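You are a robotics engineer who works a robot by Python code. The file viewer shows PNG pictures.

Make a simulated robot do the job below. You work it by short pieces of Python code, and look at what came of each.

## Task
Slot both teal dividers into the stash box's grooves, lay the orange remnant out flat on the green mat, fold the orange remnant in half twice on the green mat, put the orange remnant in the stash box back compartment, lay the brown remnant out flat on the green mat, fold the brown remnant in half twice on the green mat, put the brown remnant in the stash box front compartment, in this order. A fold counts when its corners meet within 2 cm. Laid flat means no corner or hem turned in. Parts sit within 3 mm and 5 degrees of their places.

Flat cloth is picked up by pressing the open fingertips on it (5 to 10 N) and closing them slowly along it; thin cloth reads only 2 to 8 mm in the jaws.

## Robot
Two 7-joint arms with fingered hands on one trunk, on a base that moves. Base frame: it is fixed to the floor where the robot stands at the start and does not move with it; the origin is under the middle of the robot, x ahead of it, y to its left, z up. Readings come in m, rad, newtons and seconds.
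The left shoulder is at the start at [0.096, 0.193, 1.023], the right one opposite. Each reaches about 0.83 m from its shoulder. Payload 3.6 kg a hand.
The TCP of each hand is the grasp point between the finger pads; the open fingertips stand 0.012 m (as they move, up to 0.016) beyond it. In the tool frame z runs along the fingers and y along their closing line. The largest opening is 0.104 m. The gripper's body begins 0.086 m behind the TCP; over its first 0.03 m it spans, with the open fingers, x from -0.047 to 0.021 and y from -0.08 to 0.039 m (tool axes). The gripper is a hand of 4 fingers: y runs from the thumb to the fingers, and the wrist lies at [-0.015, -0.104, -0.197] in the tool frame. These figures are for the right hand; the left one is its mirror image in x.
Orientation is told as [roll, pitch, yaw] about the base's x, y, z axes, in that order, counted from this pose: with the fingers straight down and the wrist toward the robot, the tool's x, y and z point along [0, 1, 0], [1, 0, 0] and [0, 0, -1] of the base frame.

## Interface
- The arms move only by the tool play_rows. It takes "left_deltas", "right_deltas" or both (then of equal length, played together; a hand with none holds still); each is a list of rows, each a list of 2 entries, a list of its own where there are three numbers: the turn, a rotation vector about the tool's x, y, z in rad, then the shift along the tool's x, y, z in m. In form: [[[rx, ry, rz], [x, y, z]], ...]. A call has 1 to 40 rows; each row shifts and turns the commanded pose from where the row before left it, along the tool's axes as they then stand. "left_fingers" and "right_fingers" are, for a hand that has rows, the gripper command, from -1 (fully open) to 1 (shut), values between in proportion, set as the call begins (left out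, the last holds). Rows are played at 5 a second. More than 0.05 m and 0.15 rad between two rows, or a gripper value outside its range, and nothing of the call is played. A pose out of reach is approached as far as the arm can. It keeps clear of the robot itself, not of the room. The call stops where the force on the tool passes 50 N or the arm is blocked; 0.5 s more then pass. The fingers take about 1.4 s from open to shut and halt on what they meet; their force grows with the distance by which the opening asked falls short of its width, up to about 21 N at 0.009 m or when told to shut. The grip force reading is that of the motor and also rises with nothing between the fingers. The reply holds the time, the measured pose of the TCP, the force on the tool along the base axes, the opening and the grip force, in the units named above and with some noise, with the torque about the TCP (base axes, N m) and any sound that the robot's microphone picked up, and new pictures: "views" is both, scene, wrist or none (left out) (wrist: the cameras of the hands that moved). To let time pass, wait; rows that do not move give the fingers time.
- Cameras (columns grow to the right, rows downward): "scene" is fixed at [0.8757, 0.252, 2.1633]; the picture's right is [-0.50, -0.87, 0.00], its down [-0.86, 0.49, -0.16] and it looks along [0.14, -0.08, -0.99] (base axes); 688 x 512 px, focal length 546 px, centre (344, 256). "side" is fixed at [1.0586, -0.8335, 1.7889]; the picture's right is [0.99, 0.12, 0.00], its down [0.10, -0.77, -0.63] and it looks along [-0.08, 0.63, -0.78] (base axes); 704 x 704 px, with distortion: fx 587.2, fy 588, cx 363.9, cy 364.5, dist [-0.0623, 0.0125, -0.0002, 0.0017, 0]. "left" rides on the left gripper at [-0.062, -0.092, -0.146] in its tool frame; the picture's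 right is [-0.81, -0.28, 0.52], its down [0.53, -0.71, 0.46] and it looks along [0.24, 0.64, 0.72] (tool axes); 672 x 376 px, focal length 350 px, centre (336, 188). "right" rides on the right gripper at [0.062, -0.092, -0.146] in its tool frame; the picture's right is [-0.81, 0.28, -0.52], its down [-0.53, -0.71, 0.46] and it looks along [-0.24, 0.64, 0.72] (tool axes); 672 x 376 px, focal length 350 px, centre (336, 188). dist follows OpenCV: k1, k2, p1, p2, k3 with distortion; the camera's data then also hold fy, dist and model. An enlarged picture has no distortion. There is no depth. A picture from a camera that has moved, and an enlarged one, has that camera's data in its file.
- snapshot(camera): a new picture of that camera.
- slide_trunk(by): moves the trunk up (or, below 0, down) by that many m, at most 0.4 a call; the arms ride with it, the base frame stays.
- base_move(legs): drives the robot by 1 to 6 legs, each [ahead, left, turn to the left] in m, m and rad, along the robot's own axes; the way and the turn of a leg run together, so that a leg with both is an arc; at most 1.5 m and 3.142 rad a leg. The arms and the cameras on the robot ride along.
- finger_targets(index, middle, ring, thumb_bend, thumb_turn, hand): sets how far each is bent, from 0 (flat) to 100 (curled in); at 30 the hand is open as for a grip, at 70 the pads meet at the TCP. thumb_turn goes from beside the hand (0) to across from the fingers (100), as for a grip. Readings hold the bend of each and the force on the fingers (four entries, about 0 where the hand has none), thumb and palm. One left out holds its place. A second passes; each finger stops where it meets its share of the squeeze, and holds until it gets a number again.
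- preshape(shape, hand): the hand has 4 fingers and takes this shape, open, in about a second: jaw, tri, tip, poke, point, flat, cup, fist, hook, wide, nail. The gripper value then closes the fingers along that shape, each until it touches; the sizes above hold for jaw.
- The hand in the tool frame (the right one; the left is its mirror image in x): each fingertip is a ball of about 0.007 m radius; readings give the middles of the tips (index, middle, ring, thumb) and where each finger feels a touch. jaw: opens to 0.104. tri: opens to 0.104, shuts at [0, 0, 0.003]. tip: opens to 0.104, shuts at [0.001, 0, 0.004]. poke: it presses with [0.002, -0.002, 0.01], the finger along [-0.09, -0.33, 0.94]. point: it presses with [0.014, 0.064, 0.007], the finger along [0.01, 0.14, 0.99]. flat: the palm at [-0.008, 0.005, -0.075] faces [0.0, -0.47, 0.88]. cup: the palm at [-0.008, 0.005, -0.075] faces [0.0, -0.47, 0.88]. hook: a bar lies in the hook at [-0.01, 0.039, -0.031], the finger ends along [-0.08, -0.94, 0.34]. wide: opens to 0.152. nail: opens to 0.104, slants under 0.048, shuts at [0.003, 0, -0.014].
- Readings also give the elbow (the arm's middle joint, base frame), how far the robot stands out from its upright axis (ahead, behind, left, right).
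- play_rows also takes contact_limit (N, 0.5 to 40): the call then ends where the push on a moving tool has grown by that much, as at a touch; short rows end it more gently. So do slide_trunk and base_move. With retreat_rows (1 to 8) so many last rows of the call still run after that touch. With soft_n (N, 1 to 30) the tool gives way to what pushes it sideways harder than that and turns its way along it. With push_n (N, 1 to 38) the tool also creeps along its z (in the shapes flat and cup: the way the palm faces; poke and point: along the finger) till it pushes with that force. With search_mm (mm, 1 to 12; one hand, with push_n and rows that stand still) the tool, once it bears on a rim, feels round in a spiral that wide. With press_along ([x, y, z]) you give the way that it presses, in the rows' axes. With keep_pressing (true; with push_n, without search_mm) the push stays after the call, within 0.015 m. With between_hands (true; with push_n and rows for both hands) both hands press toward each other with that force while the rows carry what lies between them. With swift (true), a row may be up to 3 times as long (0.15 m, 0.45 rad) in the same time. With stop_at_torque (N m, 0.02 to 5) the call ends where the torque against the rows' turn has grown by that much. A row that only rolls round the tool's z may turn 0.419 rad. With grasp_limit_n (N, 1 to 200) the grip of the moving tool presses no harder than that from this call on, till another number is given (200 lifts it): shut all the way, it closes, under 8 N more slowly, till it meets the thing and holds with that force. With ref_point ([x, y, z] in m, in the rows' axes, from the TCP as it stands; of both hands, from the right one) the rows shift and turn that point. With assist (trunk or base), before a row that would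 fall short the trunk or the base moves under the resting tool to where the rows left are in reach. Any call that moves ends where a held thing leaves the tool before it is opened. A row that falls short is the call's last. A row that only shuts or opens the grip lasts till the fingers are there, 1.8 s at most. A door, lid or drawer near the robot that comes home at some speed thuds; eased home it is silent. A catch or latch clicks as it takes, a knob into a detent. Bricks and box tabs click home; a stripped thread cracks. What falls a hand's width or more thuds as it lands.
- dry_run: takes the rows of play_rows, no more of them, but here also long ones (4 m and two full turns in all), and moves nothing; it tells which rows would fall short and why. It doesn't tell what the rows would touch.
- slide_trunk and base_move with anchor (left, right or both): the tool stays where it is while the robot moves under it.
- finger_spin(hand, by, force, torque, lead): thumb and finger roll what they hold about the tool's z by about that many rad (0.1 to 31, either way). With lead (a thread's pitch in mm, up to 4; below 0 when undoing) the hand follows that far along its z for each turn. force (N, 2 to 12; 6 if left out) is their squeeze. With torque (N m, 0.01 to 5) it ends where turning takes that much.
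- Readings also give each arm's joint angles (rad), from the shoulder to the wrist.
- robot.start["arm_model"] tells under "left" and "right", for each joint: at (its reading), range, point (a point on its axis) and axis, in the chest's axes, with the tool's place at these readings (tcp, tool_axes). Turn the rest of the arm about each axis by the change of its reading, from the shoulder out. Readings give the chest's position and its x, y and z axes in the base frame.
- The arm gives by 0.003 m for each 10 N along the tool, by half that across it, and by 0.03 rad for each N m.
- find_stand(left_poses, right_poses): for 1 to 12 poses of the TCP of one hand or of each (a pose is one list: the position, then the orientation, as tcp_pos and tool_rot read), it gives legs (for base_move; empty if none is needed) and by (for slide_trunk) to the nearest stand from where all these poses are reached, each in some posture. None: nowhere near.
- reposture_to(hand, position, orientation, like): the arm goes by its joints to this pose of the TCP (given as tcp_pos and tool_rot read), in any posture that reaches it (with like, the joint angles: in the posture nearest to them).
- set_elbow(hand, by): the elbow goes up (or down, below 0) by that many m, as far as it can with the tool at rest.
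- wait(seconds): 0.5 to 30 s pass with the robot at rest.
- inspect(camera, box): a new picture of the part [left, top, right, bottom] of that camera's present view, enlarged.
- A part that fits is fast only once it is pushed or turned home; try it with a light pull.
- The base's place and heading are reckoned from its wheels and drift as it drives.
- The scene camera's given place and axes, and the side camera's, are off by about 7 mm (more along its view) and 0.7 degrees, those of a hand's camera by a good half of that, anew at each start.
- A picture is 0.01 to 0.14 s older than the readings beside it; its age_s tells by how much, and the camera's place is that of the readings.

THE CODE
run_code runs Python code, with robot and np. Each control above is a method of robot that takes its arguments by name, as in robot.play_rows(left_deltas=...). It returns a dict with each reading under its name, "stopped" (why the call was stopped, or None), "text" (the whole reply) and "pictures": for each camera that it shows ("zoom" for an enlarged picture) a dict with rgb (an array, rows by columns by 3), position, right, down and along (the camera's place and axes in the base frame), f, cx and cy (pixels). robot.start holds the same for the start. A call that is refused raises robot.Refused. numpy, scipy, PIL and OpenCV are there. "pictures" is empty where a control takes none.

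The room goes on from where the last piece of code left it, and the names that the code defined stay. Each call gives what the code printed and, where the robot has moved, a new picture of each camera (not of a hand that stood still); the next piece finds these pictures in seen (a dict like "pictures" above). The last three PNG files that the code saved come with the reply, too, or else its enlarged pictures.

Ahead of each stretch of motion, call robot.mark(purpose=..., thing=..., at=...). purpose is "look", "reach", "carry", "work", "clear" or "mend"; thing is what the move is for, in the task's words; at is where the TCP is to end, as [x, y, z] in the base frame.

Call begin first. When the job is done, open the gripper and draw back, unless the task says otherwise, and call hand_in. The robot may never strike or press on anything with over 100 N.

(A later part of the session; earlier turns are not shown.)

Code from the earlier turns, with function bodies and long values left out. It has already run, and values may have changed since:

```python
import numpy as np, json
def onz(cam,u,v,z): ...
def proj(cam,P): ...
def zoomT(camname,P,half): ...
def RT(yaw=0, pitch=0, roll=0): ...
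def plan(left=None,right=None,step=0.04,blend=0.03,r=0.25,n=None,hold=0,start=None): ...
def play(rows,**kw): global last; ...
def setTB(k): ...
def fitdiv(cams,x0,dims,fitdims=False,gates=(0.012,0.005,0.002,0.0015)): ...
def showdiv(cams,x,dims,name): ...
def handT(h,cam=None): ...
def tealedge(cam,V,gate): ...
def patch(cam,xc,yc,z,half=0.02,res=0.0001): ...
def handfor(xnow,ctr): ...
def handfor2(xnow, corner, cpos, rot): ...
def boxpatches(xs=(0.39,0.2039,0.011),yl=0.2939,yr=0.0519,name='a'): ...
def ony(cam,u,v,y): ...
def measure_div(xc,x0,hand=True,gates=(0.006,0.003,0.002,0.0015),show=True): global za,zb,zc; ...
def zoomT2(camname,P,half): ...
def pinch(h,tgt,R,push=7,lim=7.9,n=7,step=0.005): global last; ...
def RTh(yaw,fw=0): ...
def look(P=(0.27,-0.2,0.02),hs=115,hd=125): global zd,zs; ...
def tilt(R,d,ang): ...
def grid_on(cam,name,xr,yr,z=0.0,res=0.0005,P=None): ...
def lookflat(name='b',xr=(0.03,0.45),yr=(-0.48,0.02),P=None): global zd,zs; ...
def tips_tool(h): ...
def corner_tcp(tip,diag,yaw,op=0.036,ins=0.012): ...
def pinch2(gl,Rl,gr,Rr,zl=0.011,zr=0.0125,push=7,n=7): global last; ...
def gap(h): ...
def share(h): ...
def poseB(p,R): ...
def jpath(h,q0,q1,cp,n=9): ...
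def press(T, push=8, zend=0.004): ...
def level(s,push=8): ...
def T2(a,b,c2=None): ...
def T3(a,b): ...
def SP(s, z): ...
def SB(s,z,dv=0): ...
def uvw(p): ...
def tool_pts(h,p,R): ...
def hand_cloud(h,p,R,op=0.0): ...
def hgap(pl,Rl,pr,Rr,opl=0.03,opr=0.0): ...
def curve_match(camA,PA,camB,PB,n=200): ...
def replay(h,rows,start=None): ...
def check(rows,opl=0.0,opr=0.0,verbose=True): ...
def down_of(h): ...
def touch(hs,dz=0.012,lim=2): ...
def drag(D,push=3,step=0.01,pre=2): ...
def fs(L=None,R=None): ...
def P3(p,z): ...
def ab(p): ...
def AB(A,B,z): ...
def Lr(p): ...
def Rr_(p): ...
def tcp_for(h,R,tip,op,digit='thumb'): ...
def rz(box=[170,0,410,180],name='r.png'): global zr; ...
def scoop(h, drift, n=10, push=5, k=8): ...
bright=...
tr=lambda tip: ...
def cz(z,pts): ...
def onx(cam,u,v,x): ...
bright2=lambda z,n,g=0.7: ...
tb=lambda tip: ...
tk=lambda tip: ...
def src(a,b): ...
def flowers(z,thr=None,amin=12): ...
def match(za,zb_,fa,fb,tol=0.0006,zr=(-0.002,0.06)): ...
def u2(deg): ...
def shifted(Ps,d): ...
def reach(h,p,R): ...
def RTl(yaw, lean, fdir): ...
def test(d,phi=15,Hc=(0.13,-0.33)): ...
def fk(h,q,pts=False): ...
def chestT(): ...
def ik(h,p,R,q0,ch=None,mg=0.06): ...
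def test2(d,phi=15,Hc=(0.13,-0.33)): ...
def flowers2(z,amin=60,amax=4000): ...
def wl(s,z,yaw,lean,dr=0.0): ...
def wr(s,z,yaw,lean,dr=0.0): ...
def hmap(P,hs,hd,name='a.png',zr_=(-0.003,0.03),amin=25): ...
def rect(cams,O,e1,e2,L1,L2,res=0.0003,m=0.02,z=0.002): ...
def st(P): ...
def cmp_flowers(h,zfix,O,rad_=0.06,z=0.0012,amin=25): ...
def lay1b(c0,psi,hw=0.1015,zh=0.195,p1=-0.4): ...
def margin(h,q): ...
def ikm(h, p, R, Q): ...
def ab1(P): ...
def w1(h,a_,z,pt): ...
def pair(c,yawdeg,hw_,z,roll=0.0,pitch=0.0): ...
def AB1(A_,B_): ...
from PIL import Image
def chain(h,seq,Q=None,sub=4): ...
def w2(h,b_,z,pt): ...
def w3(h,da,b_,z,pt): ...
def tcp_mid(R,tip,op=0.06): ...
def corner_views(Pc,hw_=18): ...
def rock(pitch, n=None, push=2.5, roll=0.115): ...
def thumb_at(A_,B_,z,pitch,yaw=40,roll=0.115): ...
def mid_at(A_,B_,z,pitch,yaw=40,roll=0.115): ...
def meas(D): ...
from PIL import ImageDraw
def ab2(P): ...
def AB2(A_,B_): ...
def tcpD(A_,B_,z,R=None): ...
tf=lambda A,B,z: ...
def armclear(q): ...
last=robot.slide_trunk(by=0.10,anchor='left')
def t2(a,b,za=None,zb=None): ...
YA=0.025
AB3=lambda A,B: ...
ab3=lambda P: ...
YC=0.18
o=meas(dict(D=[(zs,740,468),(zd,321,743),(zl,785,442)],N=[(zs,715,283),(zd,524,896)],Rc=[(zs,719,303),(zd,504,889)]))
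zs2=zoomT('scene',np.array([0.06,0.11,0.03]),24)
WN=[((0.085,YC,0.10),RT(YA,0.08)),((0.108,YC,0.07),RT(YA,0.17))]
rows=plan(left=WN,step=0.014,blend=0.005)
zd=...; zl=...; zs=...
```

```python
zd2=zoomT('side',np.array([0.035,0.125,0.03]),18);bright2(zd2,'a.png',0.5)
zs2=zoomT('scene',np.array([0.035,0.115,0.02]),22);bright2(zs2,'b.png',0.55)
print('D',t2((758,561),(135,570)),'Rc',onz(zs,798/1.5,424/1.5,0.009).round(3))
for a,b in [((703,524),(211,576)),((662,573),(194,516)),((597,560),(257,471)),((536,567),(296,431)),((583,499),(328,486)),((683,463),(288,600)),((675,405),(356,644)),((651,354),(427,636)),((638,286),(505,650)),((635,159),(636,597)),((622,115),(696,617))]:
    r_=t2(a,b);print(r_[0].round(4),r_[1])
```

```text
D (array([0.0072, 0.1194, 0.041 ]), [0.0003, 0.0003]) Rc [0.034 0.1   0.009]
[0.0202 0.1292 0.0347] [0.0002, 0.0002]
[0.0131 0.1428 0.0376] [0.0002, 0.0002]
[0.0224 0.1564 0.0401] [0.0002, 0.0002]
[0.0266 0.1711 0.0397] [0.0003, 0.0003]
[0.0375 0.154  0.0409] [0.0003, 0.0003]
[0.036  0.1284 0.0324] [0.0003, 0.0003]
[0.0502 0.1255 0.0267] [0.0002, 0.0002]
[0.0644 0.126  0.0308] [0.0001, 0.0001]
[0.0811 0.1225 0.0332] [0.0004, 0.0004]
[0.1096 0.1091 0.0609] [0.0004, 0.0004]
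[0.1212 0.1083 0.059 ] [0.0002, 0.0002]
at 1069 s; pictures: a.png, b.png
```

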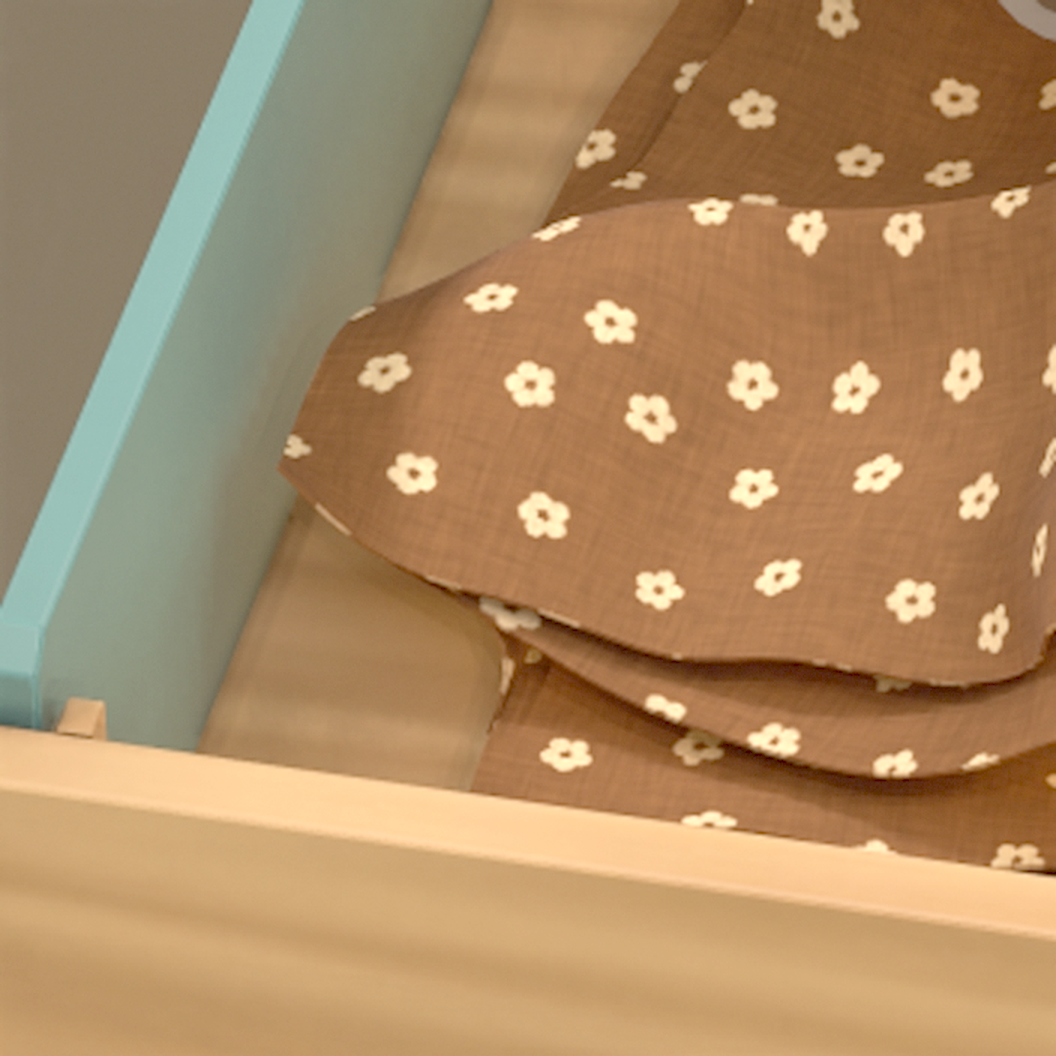

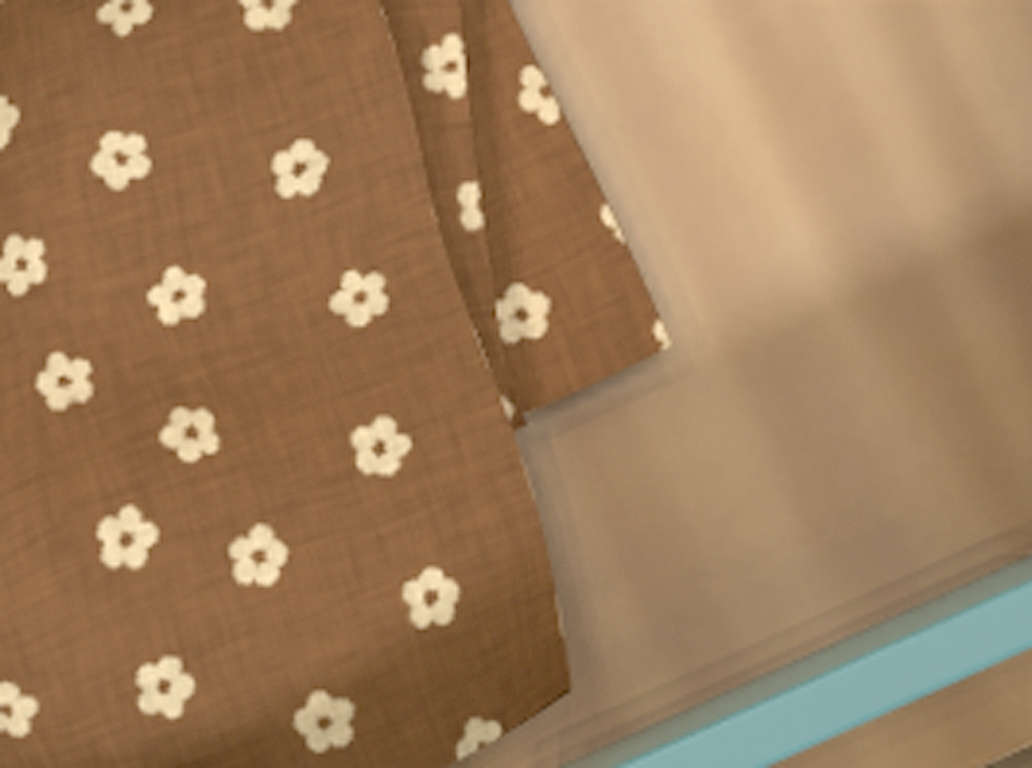

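```python
WN=[((0.126,YC,0.046),RT(YA,0.26)),((0.137,YC,0.028),RT(YA,0.32))]
rows=plan(left=WN,step=0.011,blend=0.005)
if check(rows,0,0.02):
    play(rows,contact_limit=4);print(last['stopped'],gap('left'))
    zd=zoomT('side',np.array([0.09,0.15,0.03]),40);bright2(zd,'a.png',0.6)
    zs=zoomT('scene',np.array([0.08,0.16,0.02]),56);bright2(zs,'b.png',0.7)
    zl=handT('left');bright(zl,'l.png',0.6)
```

```text
rows 6 min gap 0.577 at 0 dist [0.731 0.739] | every row is in reach
STOPPED: stopped in row 6 (left hand): the force on the tool changed by as much as was asked; the commanded pose now lies on the row's line, as far along as the tool got
left T [0.1328 0.1796 0.0349] rpy [ 0.007 -0.297  0.025] F [-0.1  0.4  0.1] M [-0.06, 0.03, 0.02] open 0.0002 grip 13.7 ff [0.0, 0.0, 0.0, 0.1, 0.0, 0.0] elbow [-0.22  0.29  0.38] q [ 2.19  1.62 -2.56  2.05 -0.3  -0.49  1.81]
  > left joints allow a turn about the tool's z of: [5.236, -1.92]
  > stops so far: 1, the hardest at 63 N
  > stopped in row 6 (left hand): the force on the tool changed by as much as was asked; the commanded pose now lies on the row's line, as far along as the tool got
stopped in row 6 (left hand): the force on the tool changed by as much as was asked; the commanded pose now lies on the row's line, as far along as the tool got 0.0155
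at 1071 s; pictures: scene, left, side, a.png, b.png, l.png
```

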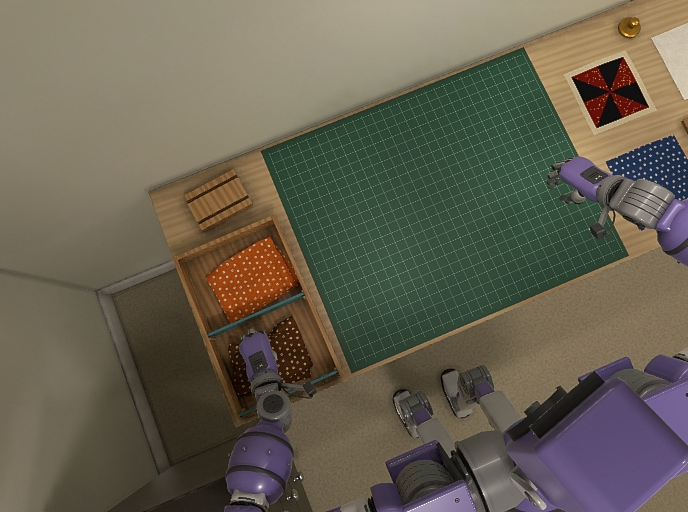

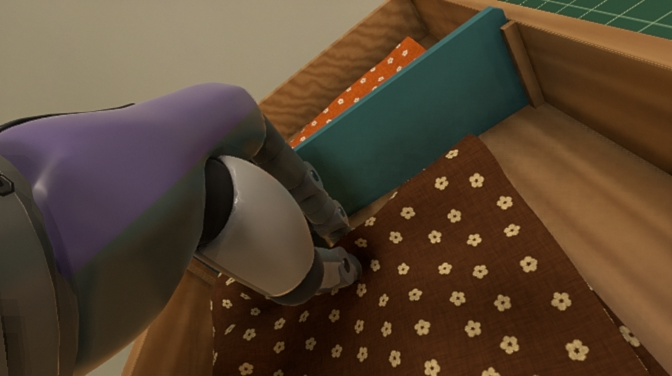

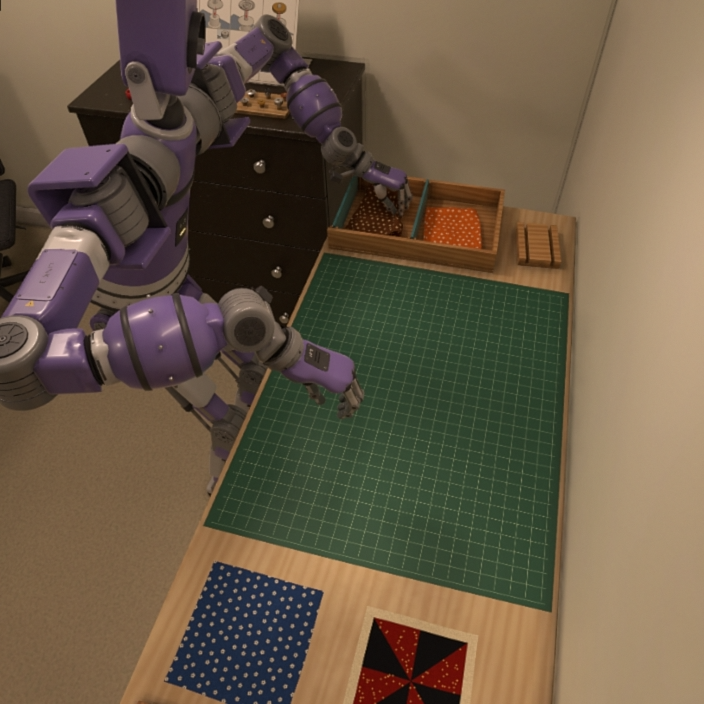

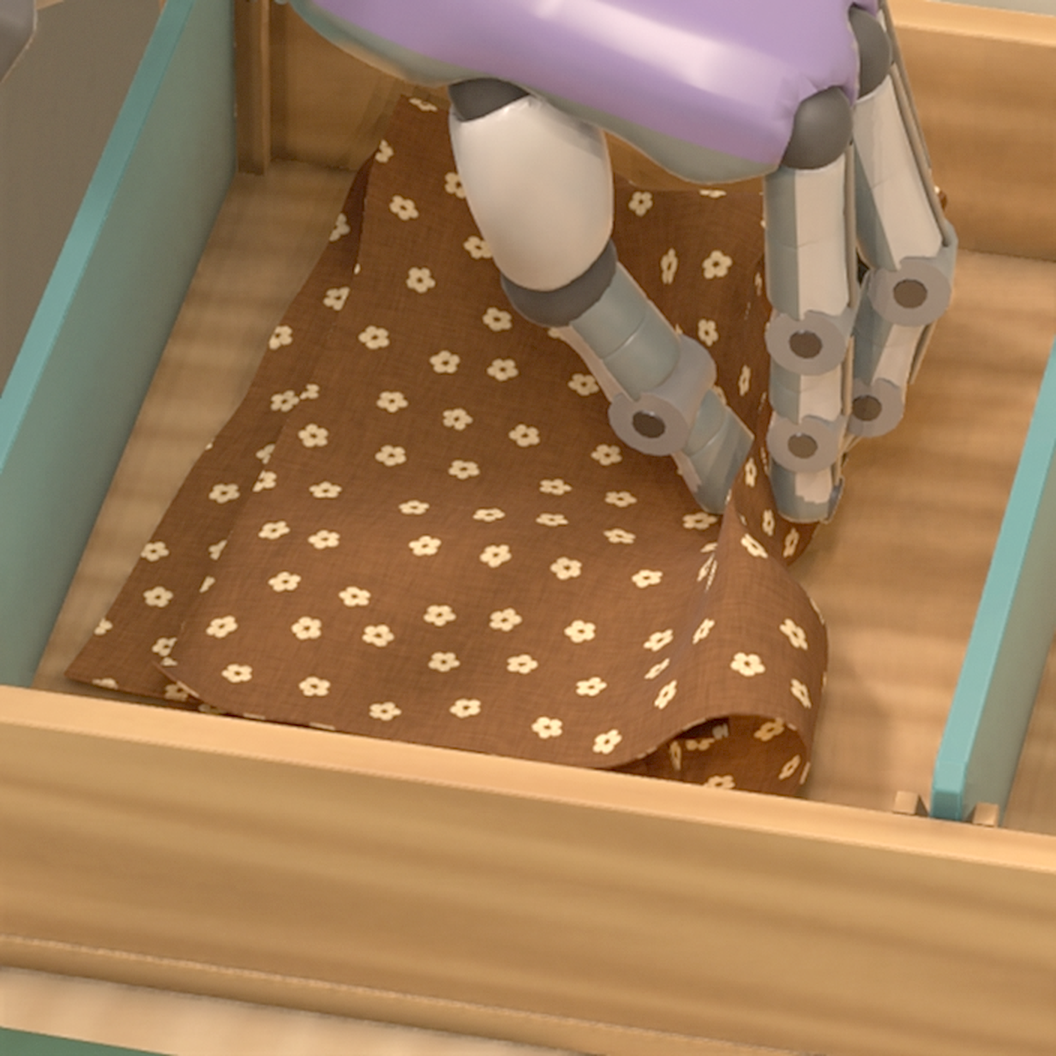

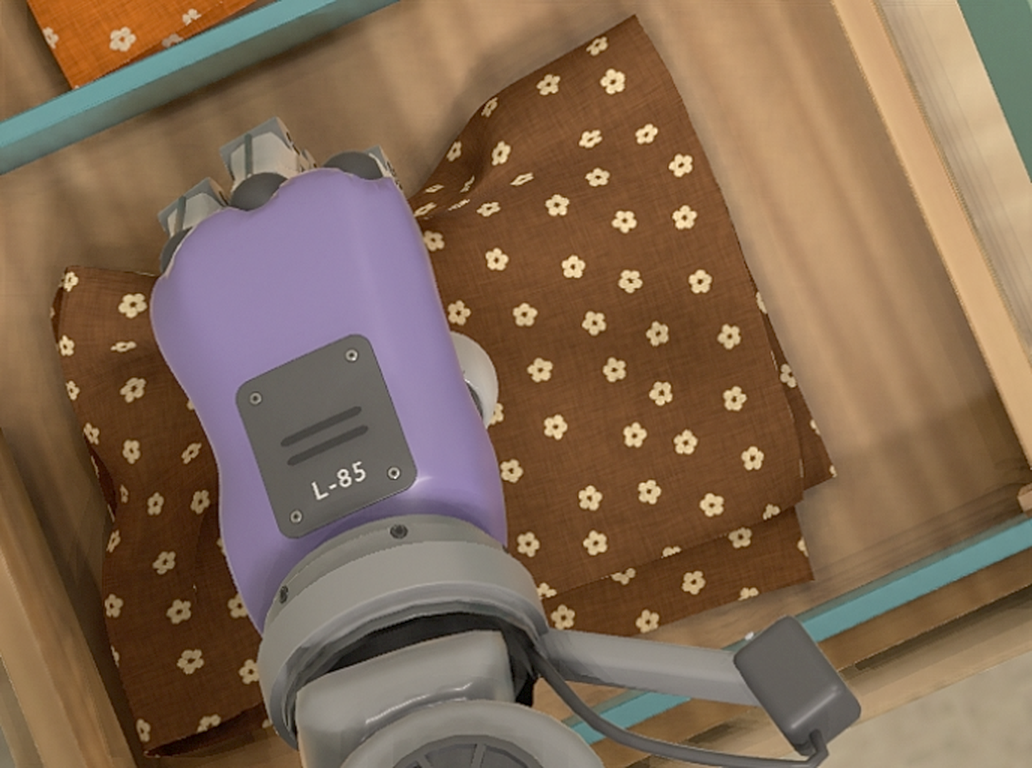

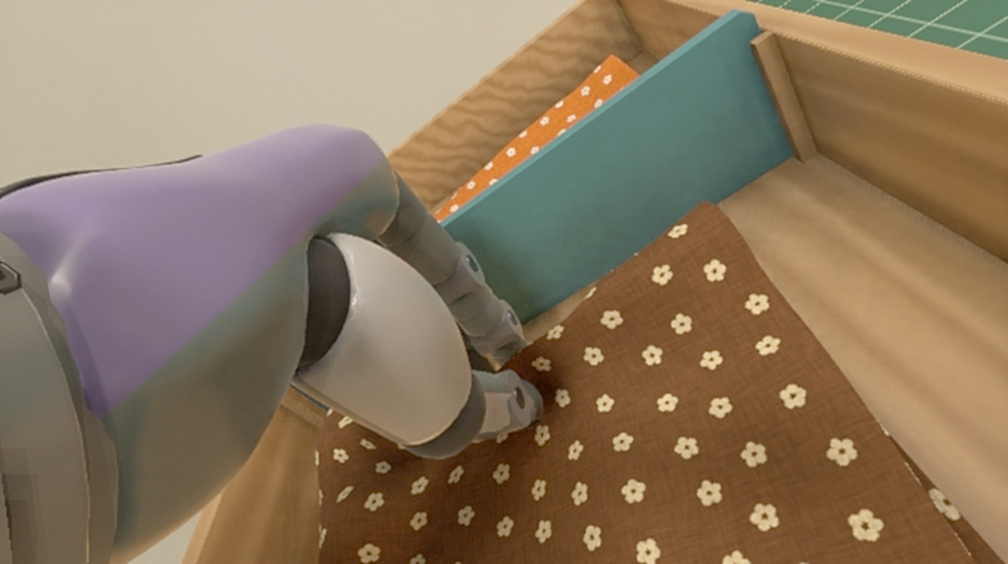

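```python
print('D',t2((803,500),(153,659)),'W',t2((815,578),(66,676)),'Rc',onz(zs,835/1.5,474/1.5,0.009).round(3))
print('Tc',t2((147,754),(404,97)),'fold open',onz(zs,634/1.5,16/1.5,0.028).round(3),'apex',onz(zs,66/1.5,267/1.5,0.03).round(3))
zb_=zoomT('scene',np.array([0.1,0.1,0.05]),75);bright2(zb_,'b.png',0.7)
I=Image.open('b.png').convert('RGB');d=ImageDraw.Draw(I)
for P in [(-0.017,0.037,0.06),(0.191,0.0495,0.068),(-0.002,0.0495,0.068),(0.1855,0.287,0.068)]:
    u,v=proj(zb_,np.array(P))[0]*1.5;d.ellipse([u-6,v-6,u+6,v+6],outline=(255,0,0),width=2)
I.save('b.png')
for pit,x in ((0.3,0.146),(0.42,0.151)):
    print(robot.dry_run(**plan(left=[((x,0.187,0.034),RT(YA,pit))],step=0.008))['text'][:400])
```

```text
D (array([0.0259, 0.1025, 0.0234]), [0.0001, 0.0001]) W (array([0.0064, 0.108 , 0.0114]), [0.0001, 0.0001]) Rc [0.029 0.093 0.009]
Tc (array([0.0321, 0.278 , 0.0338]), [0.0006, 0.0006]) fold open [0.157 0.097 0.028] apex [0.153 0.255 0.03 ]
every row is in reach
left fingertips at the last pose, as now bent (base frame): [[1.006, 0.413, 0.85], [1.007, 0.429, 0.85], [1.003, 0.445, 0.854], [0.991, 0.419, 0.847]]
every row is in reach
left fingertips at the last pose, as now bent (base frame): [[1.011, 0.412, 0.851], [1.012, 0.428, 0.851], [1.008, 0.445, 0.853], [0.997, 0.419, 0.846]]
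at 1071 s; pictures: scene, side, b.png
```

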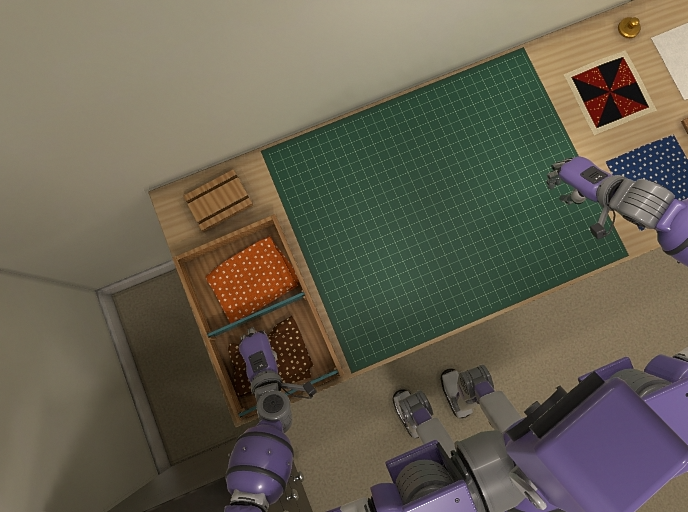

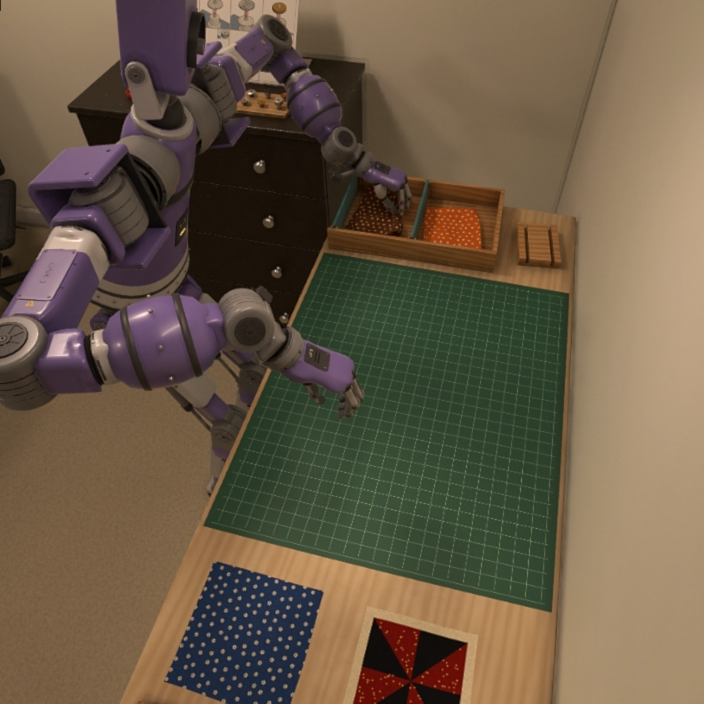

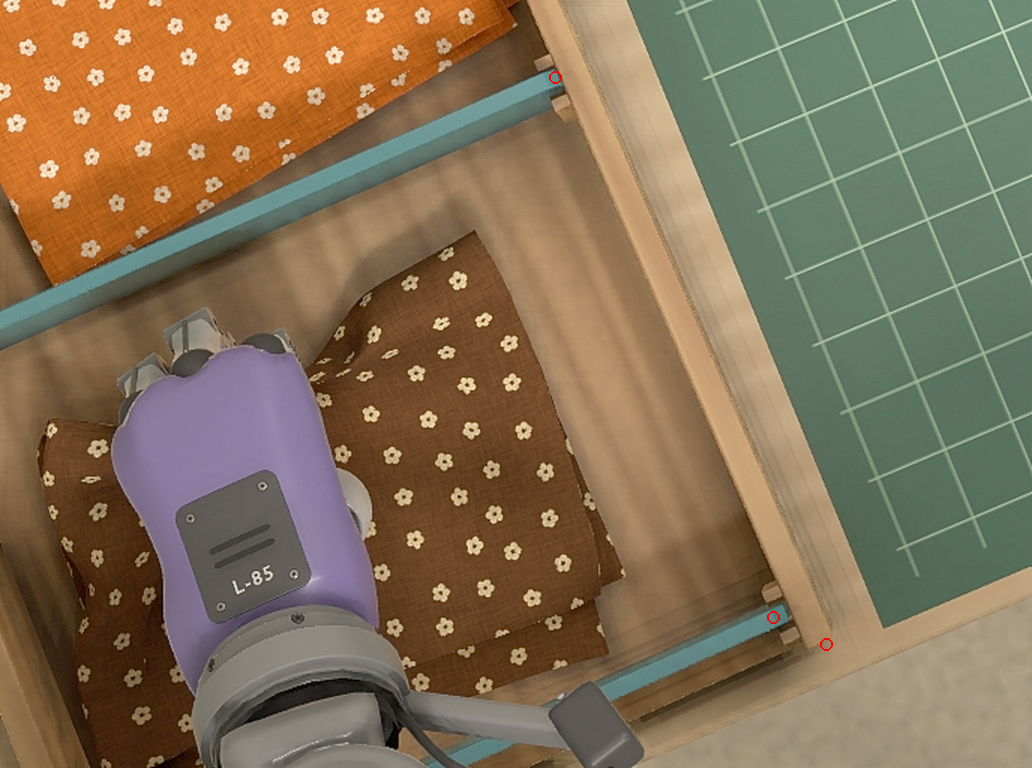

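```python
rows=plan(left=[((0.149,0.179,0.036),RT(YA,0.34))],step=0.006)
c=hand_cloud('left',np.array([0.149,0.179,0.036]),RT(YA,0.34),0.0);m=c[:,2]<0.073;print(c[m,0].max())
if check(rows,0,0.02):
    play(rows,contact_limit=5);print(last['stopped'],gap('left'))
    zd=zoomT('side',np.array([0.09,0.15,0.03]),40);bright2(zd,'a.png',0.6)
    zs=zoomT('scene',np.array([0.08,0.16,0.02]),56);bright2(zs,'b.png',0.7)
```

```text
0.1788137838567329
rows 4 min gap 0.586 at 0 dist [0.735 0.737] | every row is in reach
left T [0.1487 0.1788 0.0355] rpy [-0.006 -0.343  0.03 ] F [-0.5  0.   0. ] M [-0.01, 0.02, -0.01] open 0.0002 grip 13.9 ff [0.0, 0.0, 0.0, 0.1, 0.0, 0.1] elbow [-0.21  0.29  0.38] q [ 2.18  1.56 -2.58  2.01 -0.45 -0.51  2.  ]
  > left joints allow a turn about the tool's z of: [0.349, -1.92]
  > stops so far: 1, the hardest at 63 N
None 0.0155
at 1072 s; pictures: scene, left, side, a.png, b.png
```

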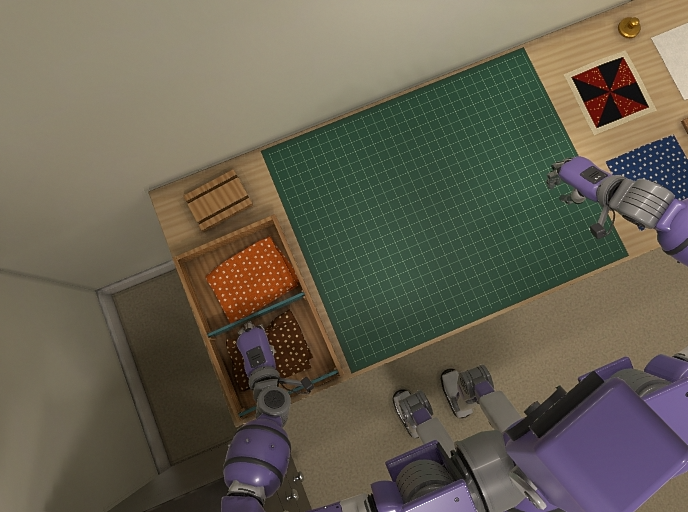

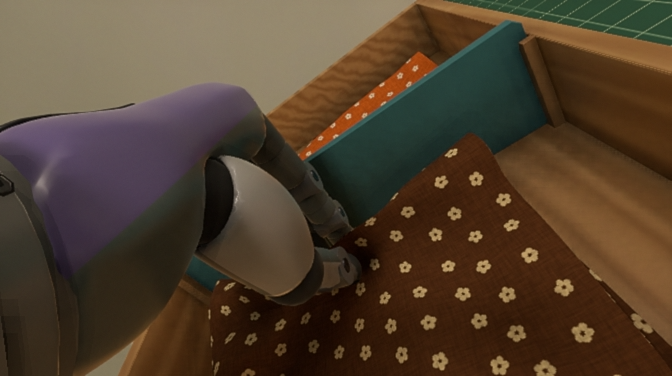

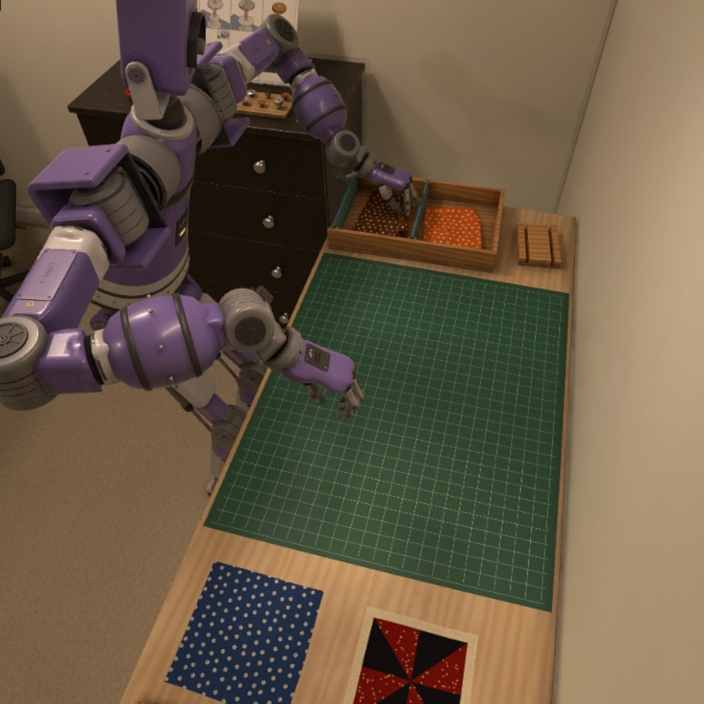

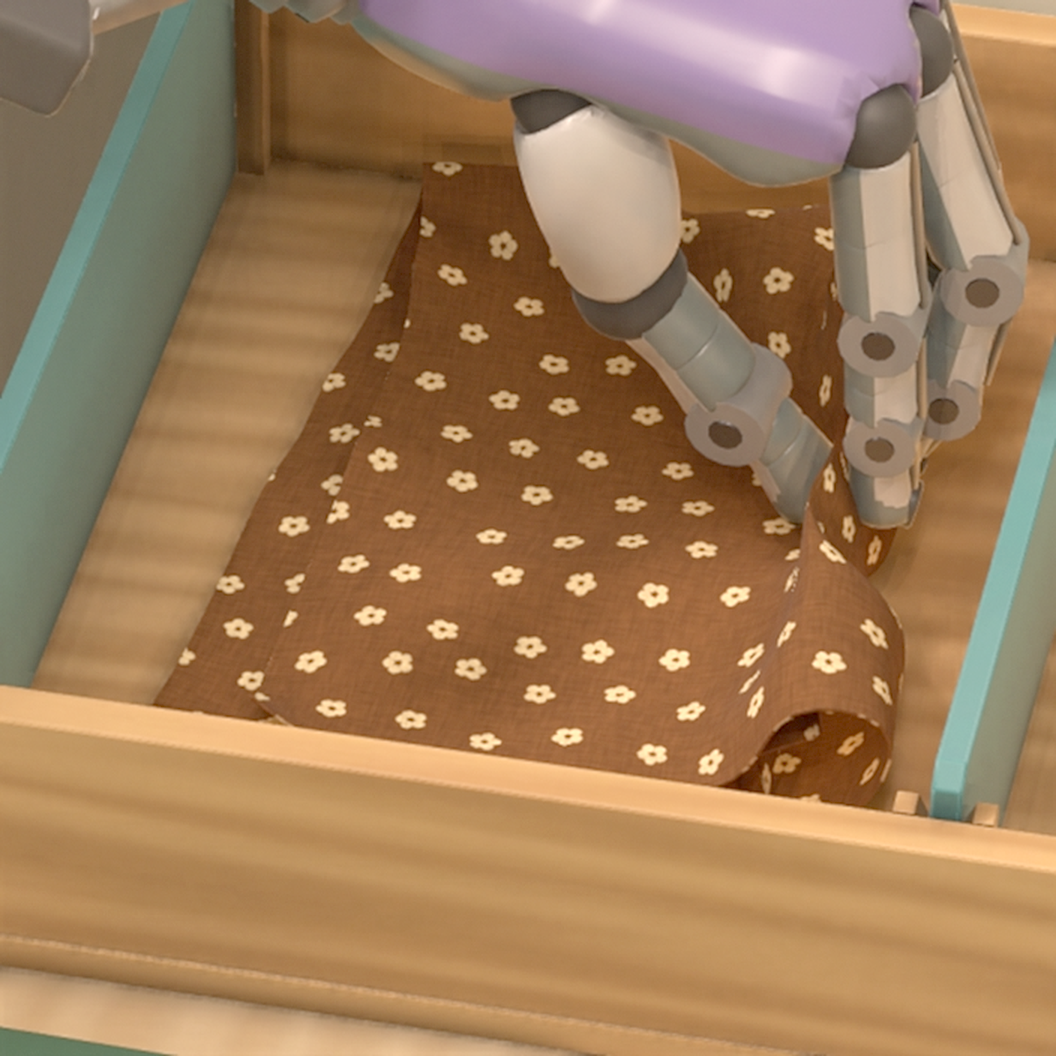

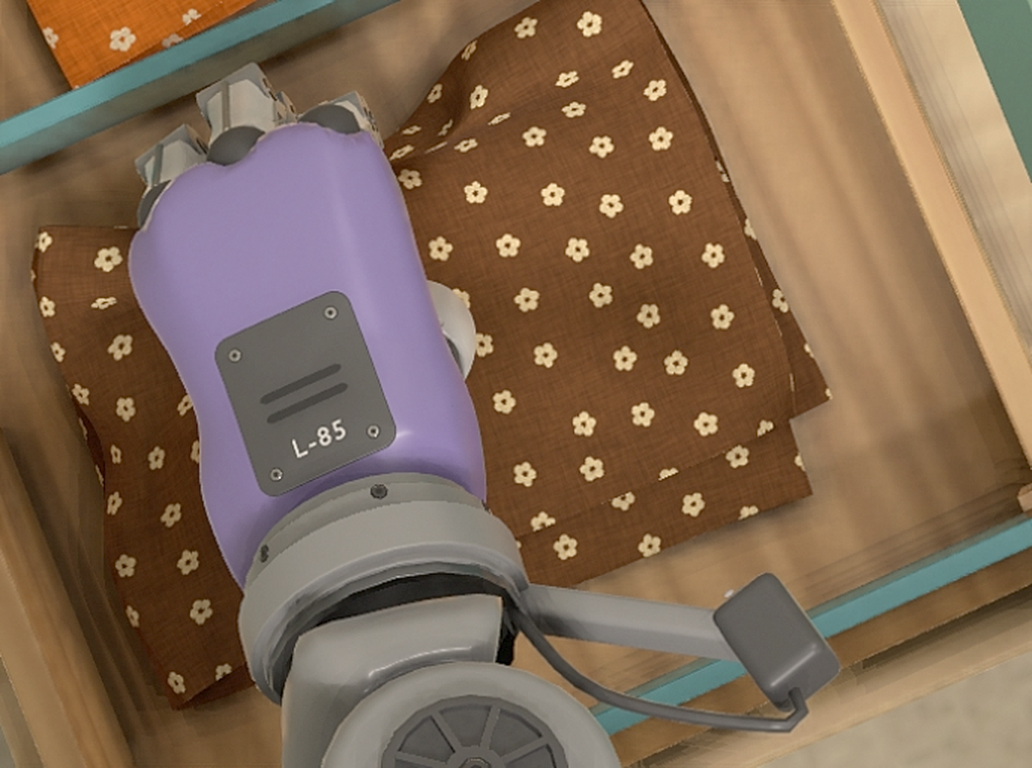

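```python
print('D',t2((790,418),(252,692)),'W',onz(zs,812/1.5,493/1.5,0.011).round(3),'Rc',onz(zs,831/1.5,398/1.5,0.009).round(3))
rows=plan(left=[((0.118,0.179,0.034),RT(YA,0.3))],step=0.007)
if check(rows,0,0.02):
    play(rows,contact_limit=5);print(last['stopped'],gap('left'))
    zd=zoomT('side',np.array([0.09,0.15,0.03]),40);bright2(zd,'a.png',0.6)
    zs=zoomT('scene',np.array([0.08,0.16,0.02]),56);bright2(zs,'b.png',0.7)
```

```text
D (array([0.0466, 0.098 , 0.0228]), [0.0002, 0.0002]) W [0.027 0.101 0.011] Rc [0.047 0.087 0.009]
rows 6 min gap 0.587 at 0 dist [0.736 0.737] | every row is in reach
left T [0.1173 0.1811 0.034 ] rpy [ 0.004 -0.305  0.021] F [-0.6 -0.6  0.3] M [-0.02, 0.0, 0.02] open 0.0002 grip 14.5 ff [0.0, 0.0, 0.0, 0.0, 0.1, 0.0] elbow [-0.24  0.29  0.38] q [ 2.15  1.66 -2.55  2.07 -0.38 -0.48  1.84]
  > left joints allow a turn about the tool's z of: [5.061, -1.92]
  > stops so far: 1, the hardest at 63 N
None 0.0155
at 1074 s; pictures: scene, left, side, a.png, b.png
```

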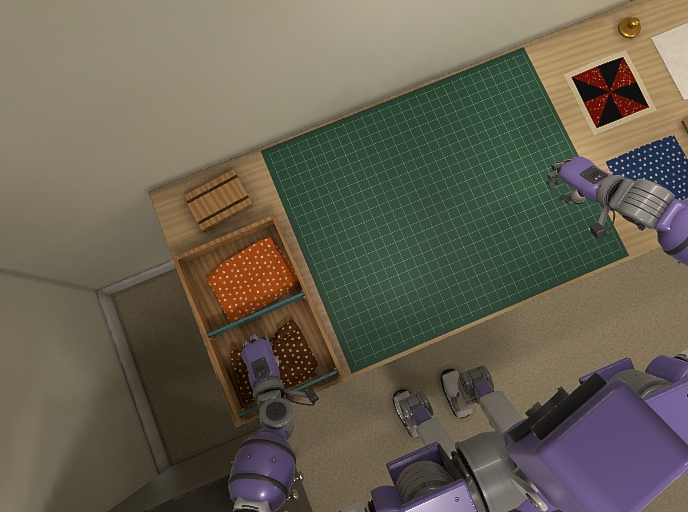

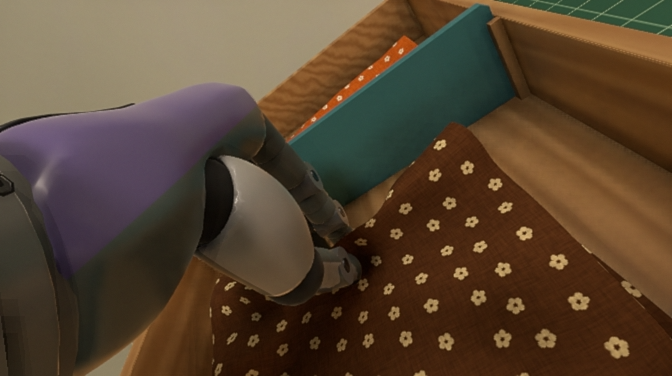

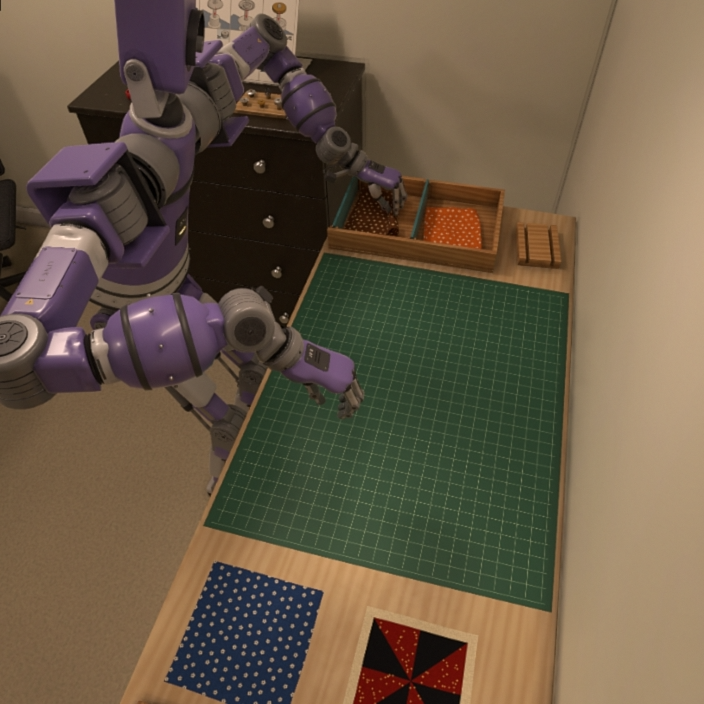

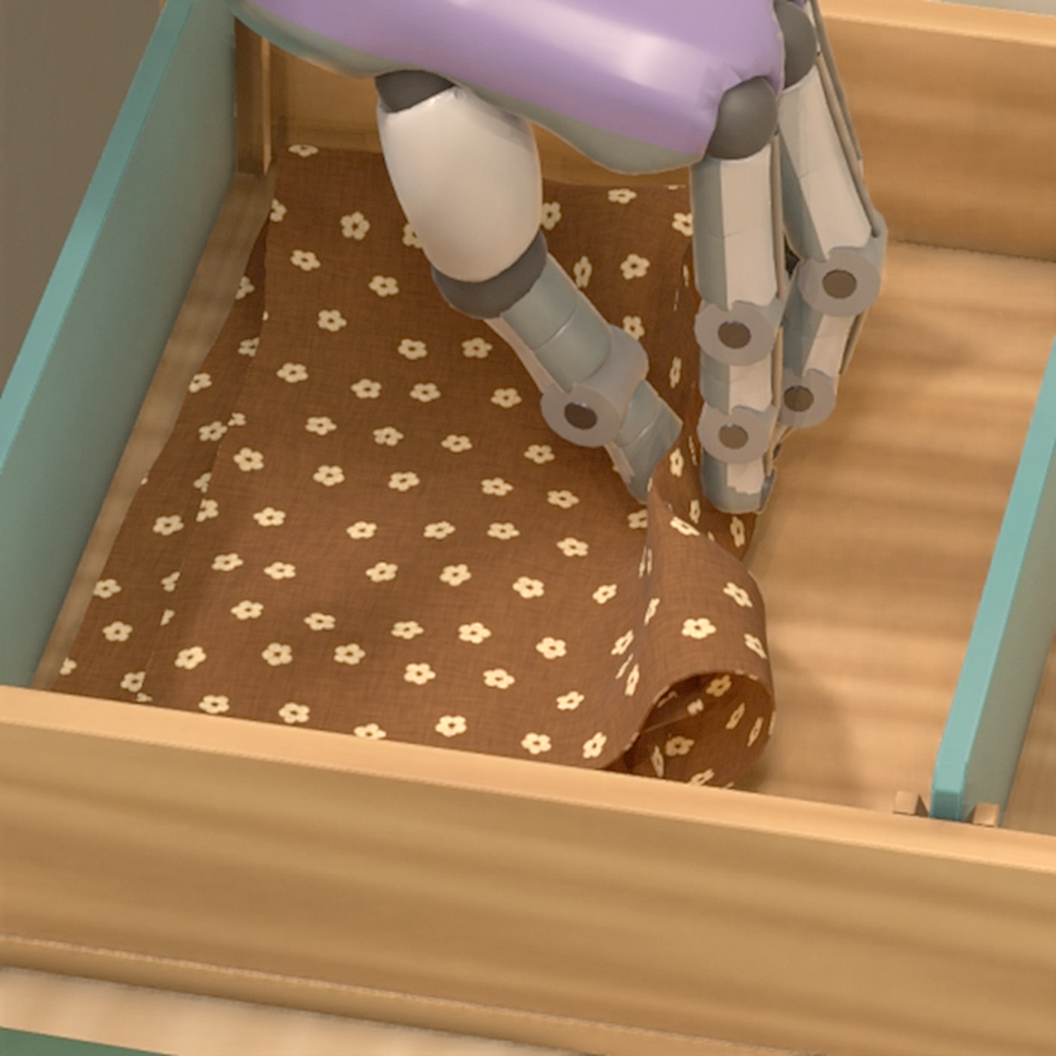

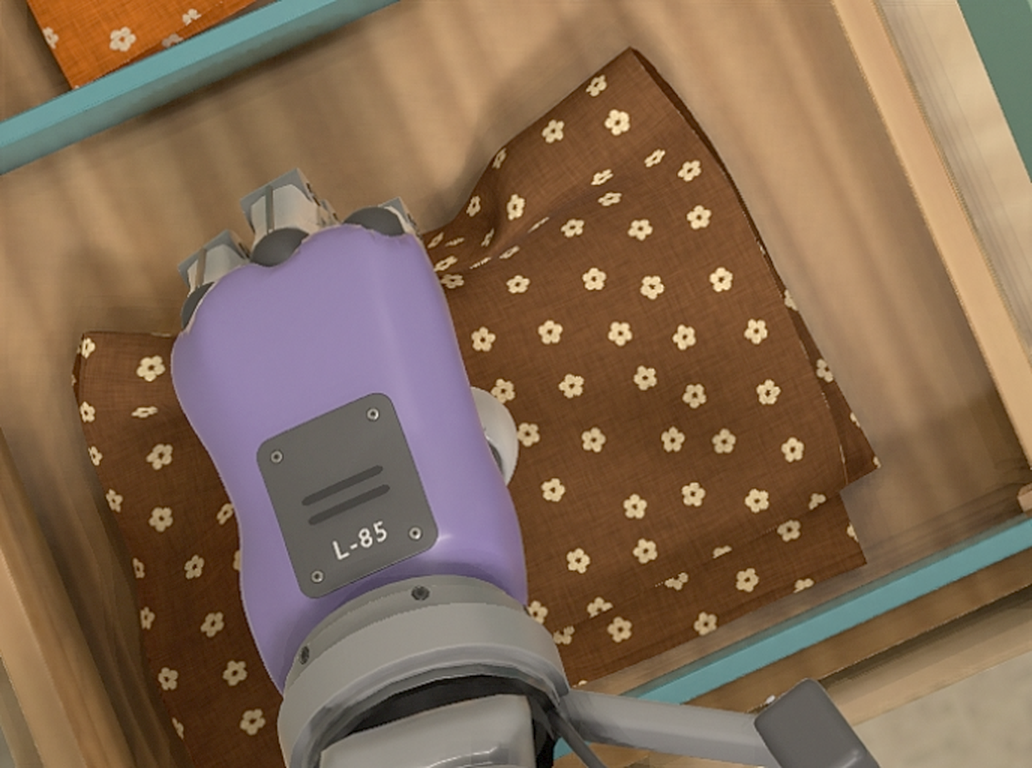

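```python
p1=np.array([0.097,0.179,0.034]);R1=RT(YA-0.04,0.26)
c=hand_cloud('left',p1,R1,0.0);m=c[:,0]<0.006;print('lowest over divider',c[m,2].min().round(3))
rows=plan(left=[(p1,R1)],step=0.005)
if check(rows,0,0.02):
    play(rows,contact_limit=5);print(last['stopped'],gap('left'))
    zd=zoomT('side',np.array([0.08,0.15,0.03]),40);bright2(zd,'a.png',0.6)
    zs=zoomT('scene',np.array([0.07,0.15,0.02]),56);bright2(zs,'b.png',0.7)
```

```text
lowest over divider 0.11
rows 6 min gap 0.592 at 0 dist [0.739 0.739] | every row is in reach
left T [0.098  0.1765 0.035 ] rpy [-0.008 -0.259 -0.011] F [ 0.2 -0.2  0.3] M [-0.02, 0.01, 0.0] open 0.0002 grip 13.7 ff [0.0, 0.0, 0.0, 0.0, 0.1, 0.0] elbow [-0.25  0.29  0.38] q [ 2.    1.7  -2.4   2.1  -0.29 -0.42  1.73]
  > left joints allow a turn about the tool's z of: [5.061, -1.92]
  > stops so far: 1, the hardest at 63 N
None 0.0155
at 1076 s; pictures: scene, left, side, a.png, b.png
```

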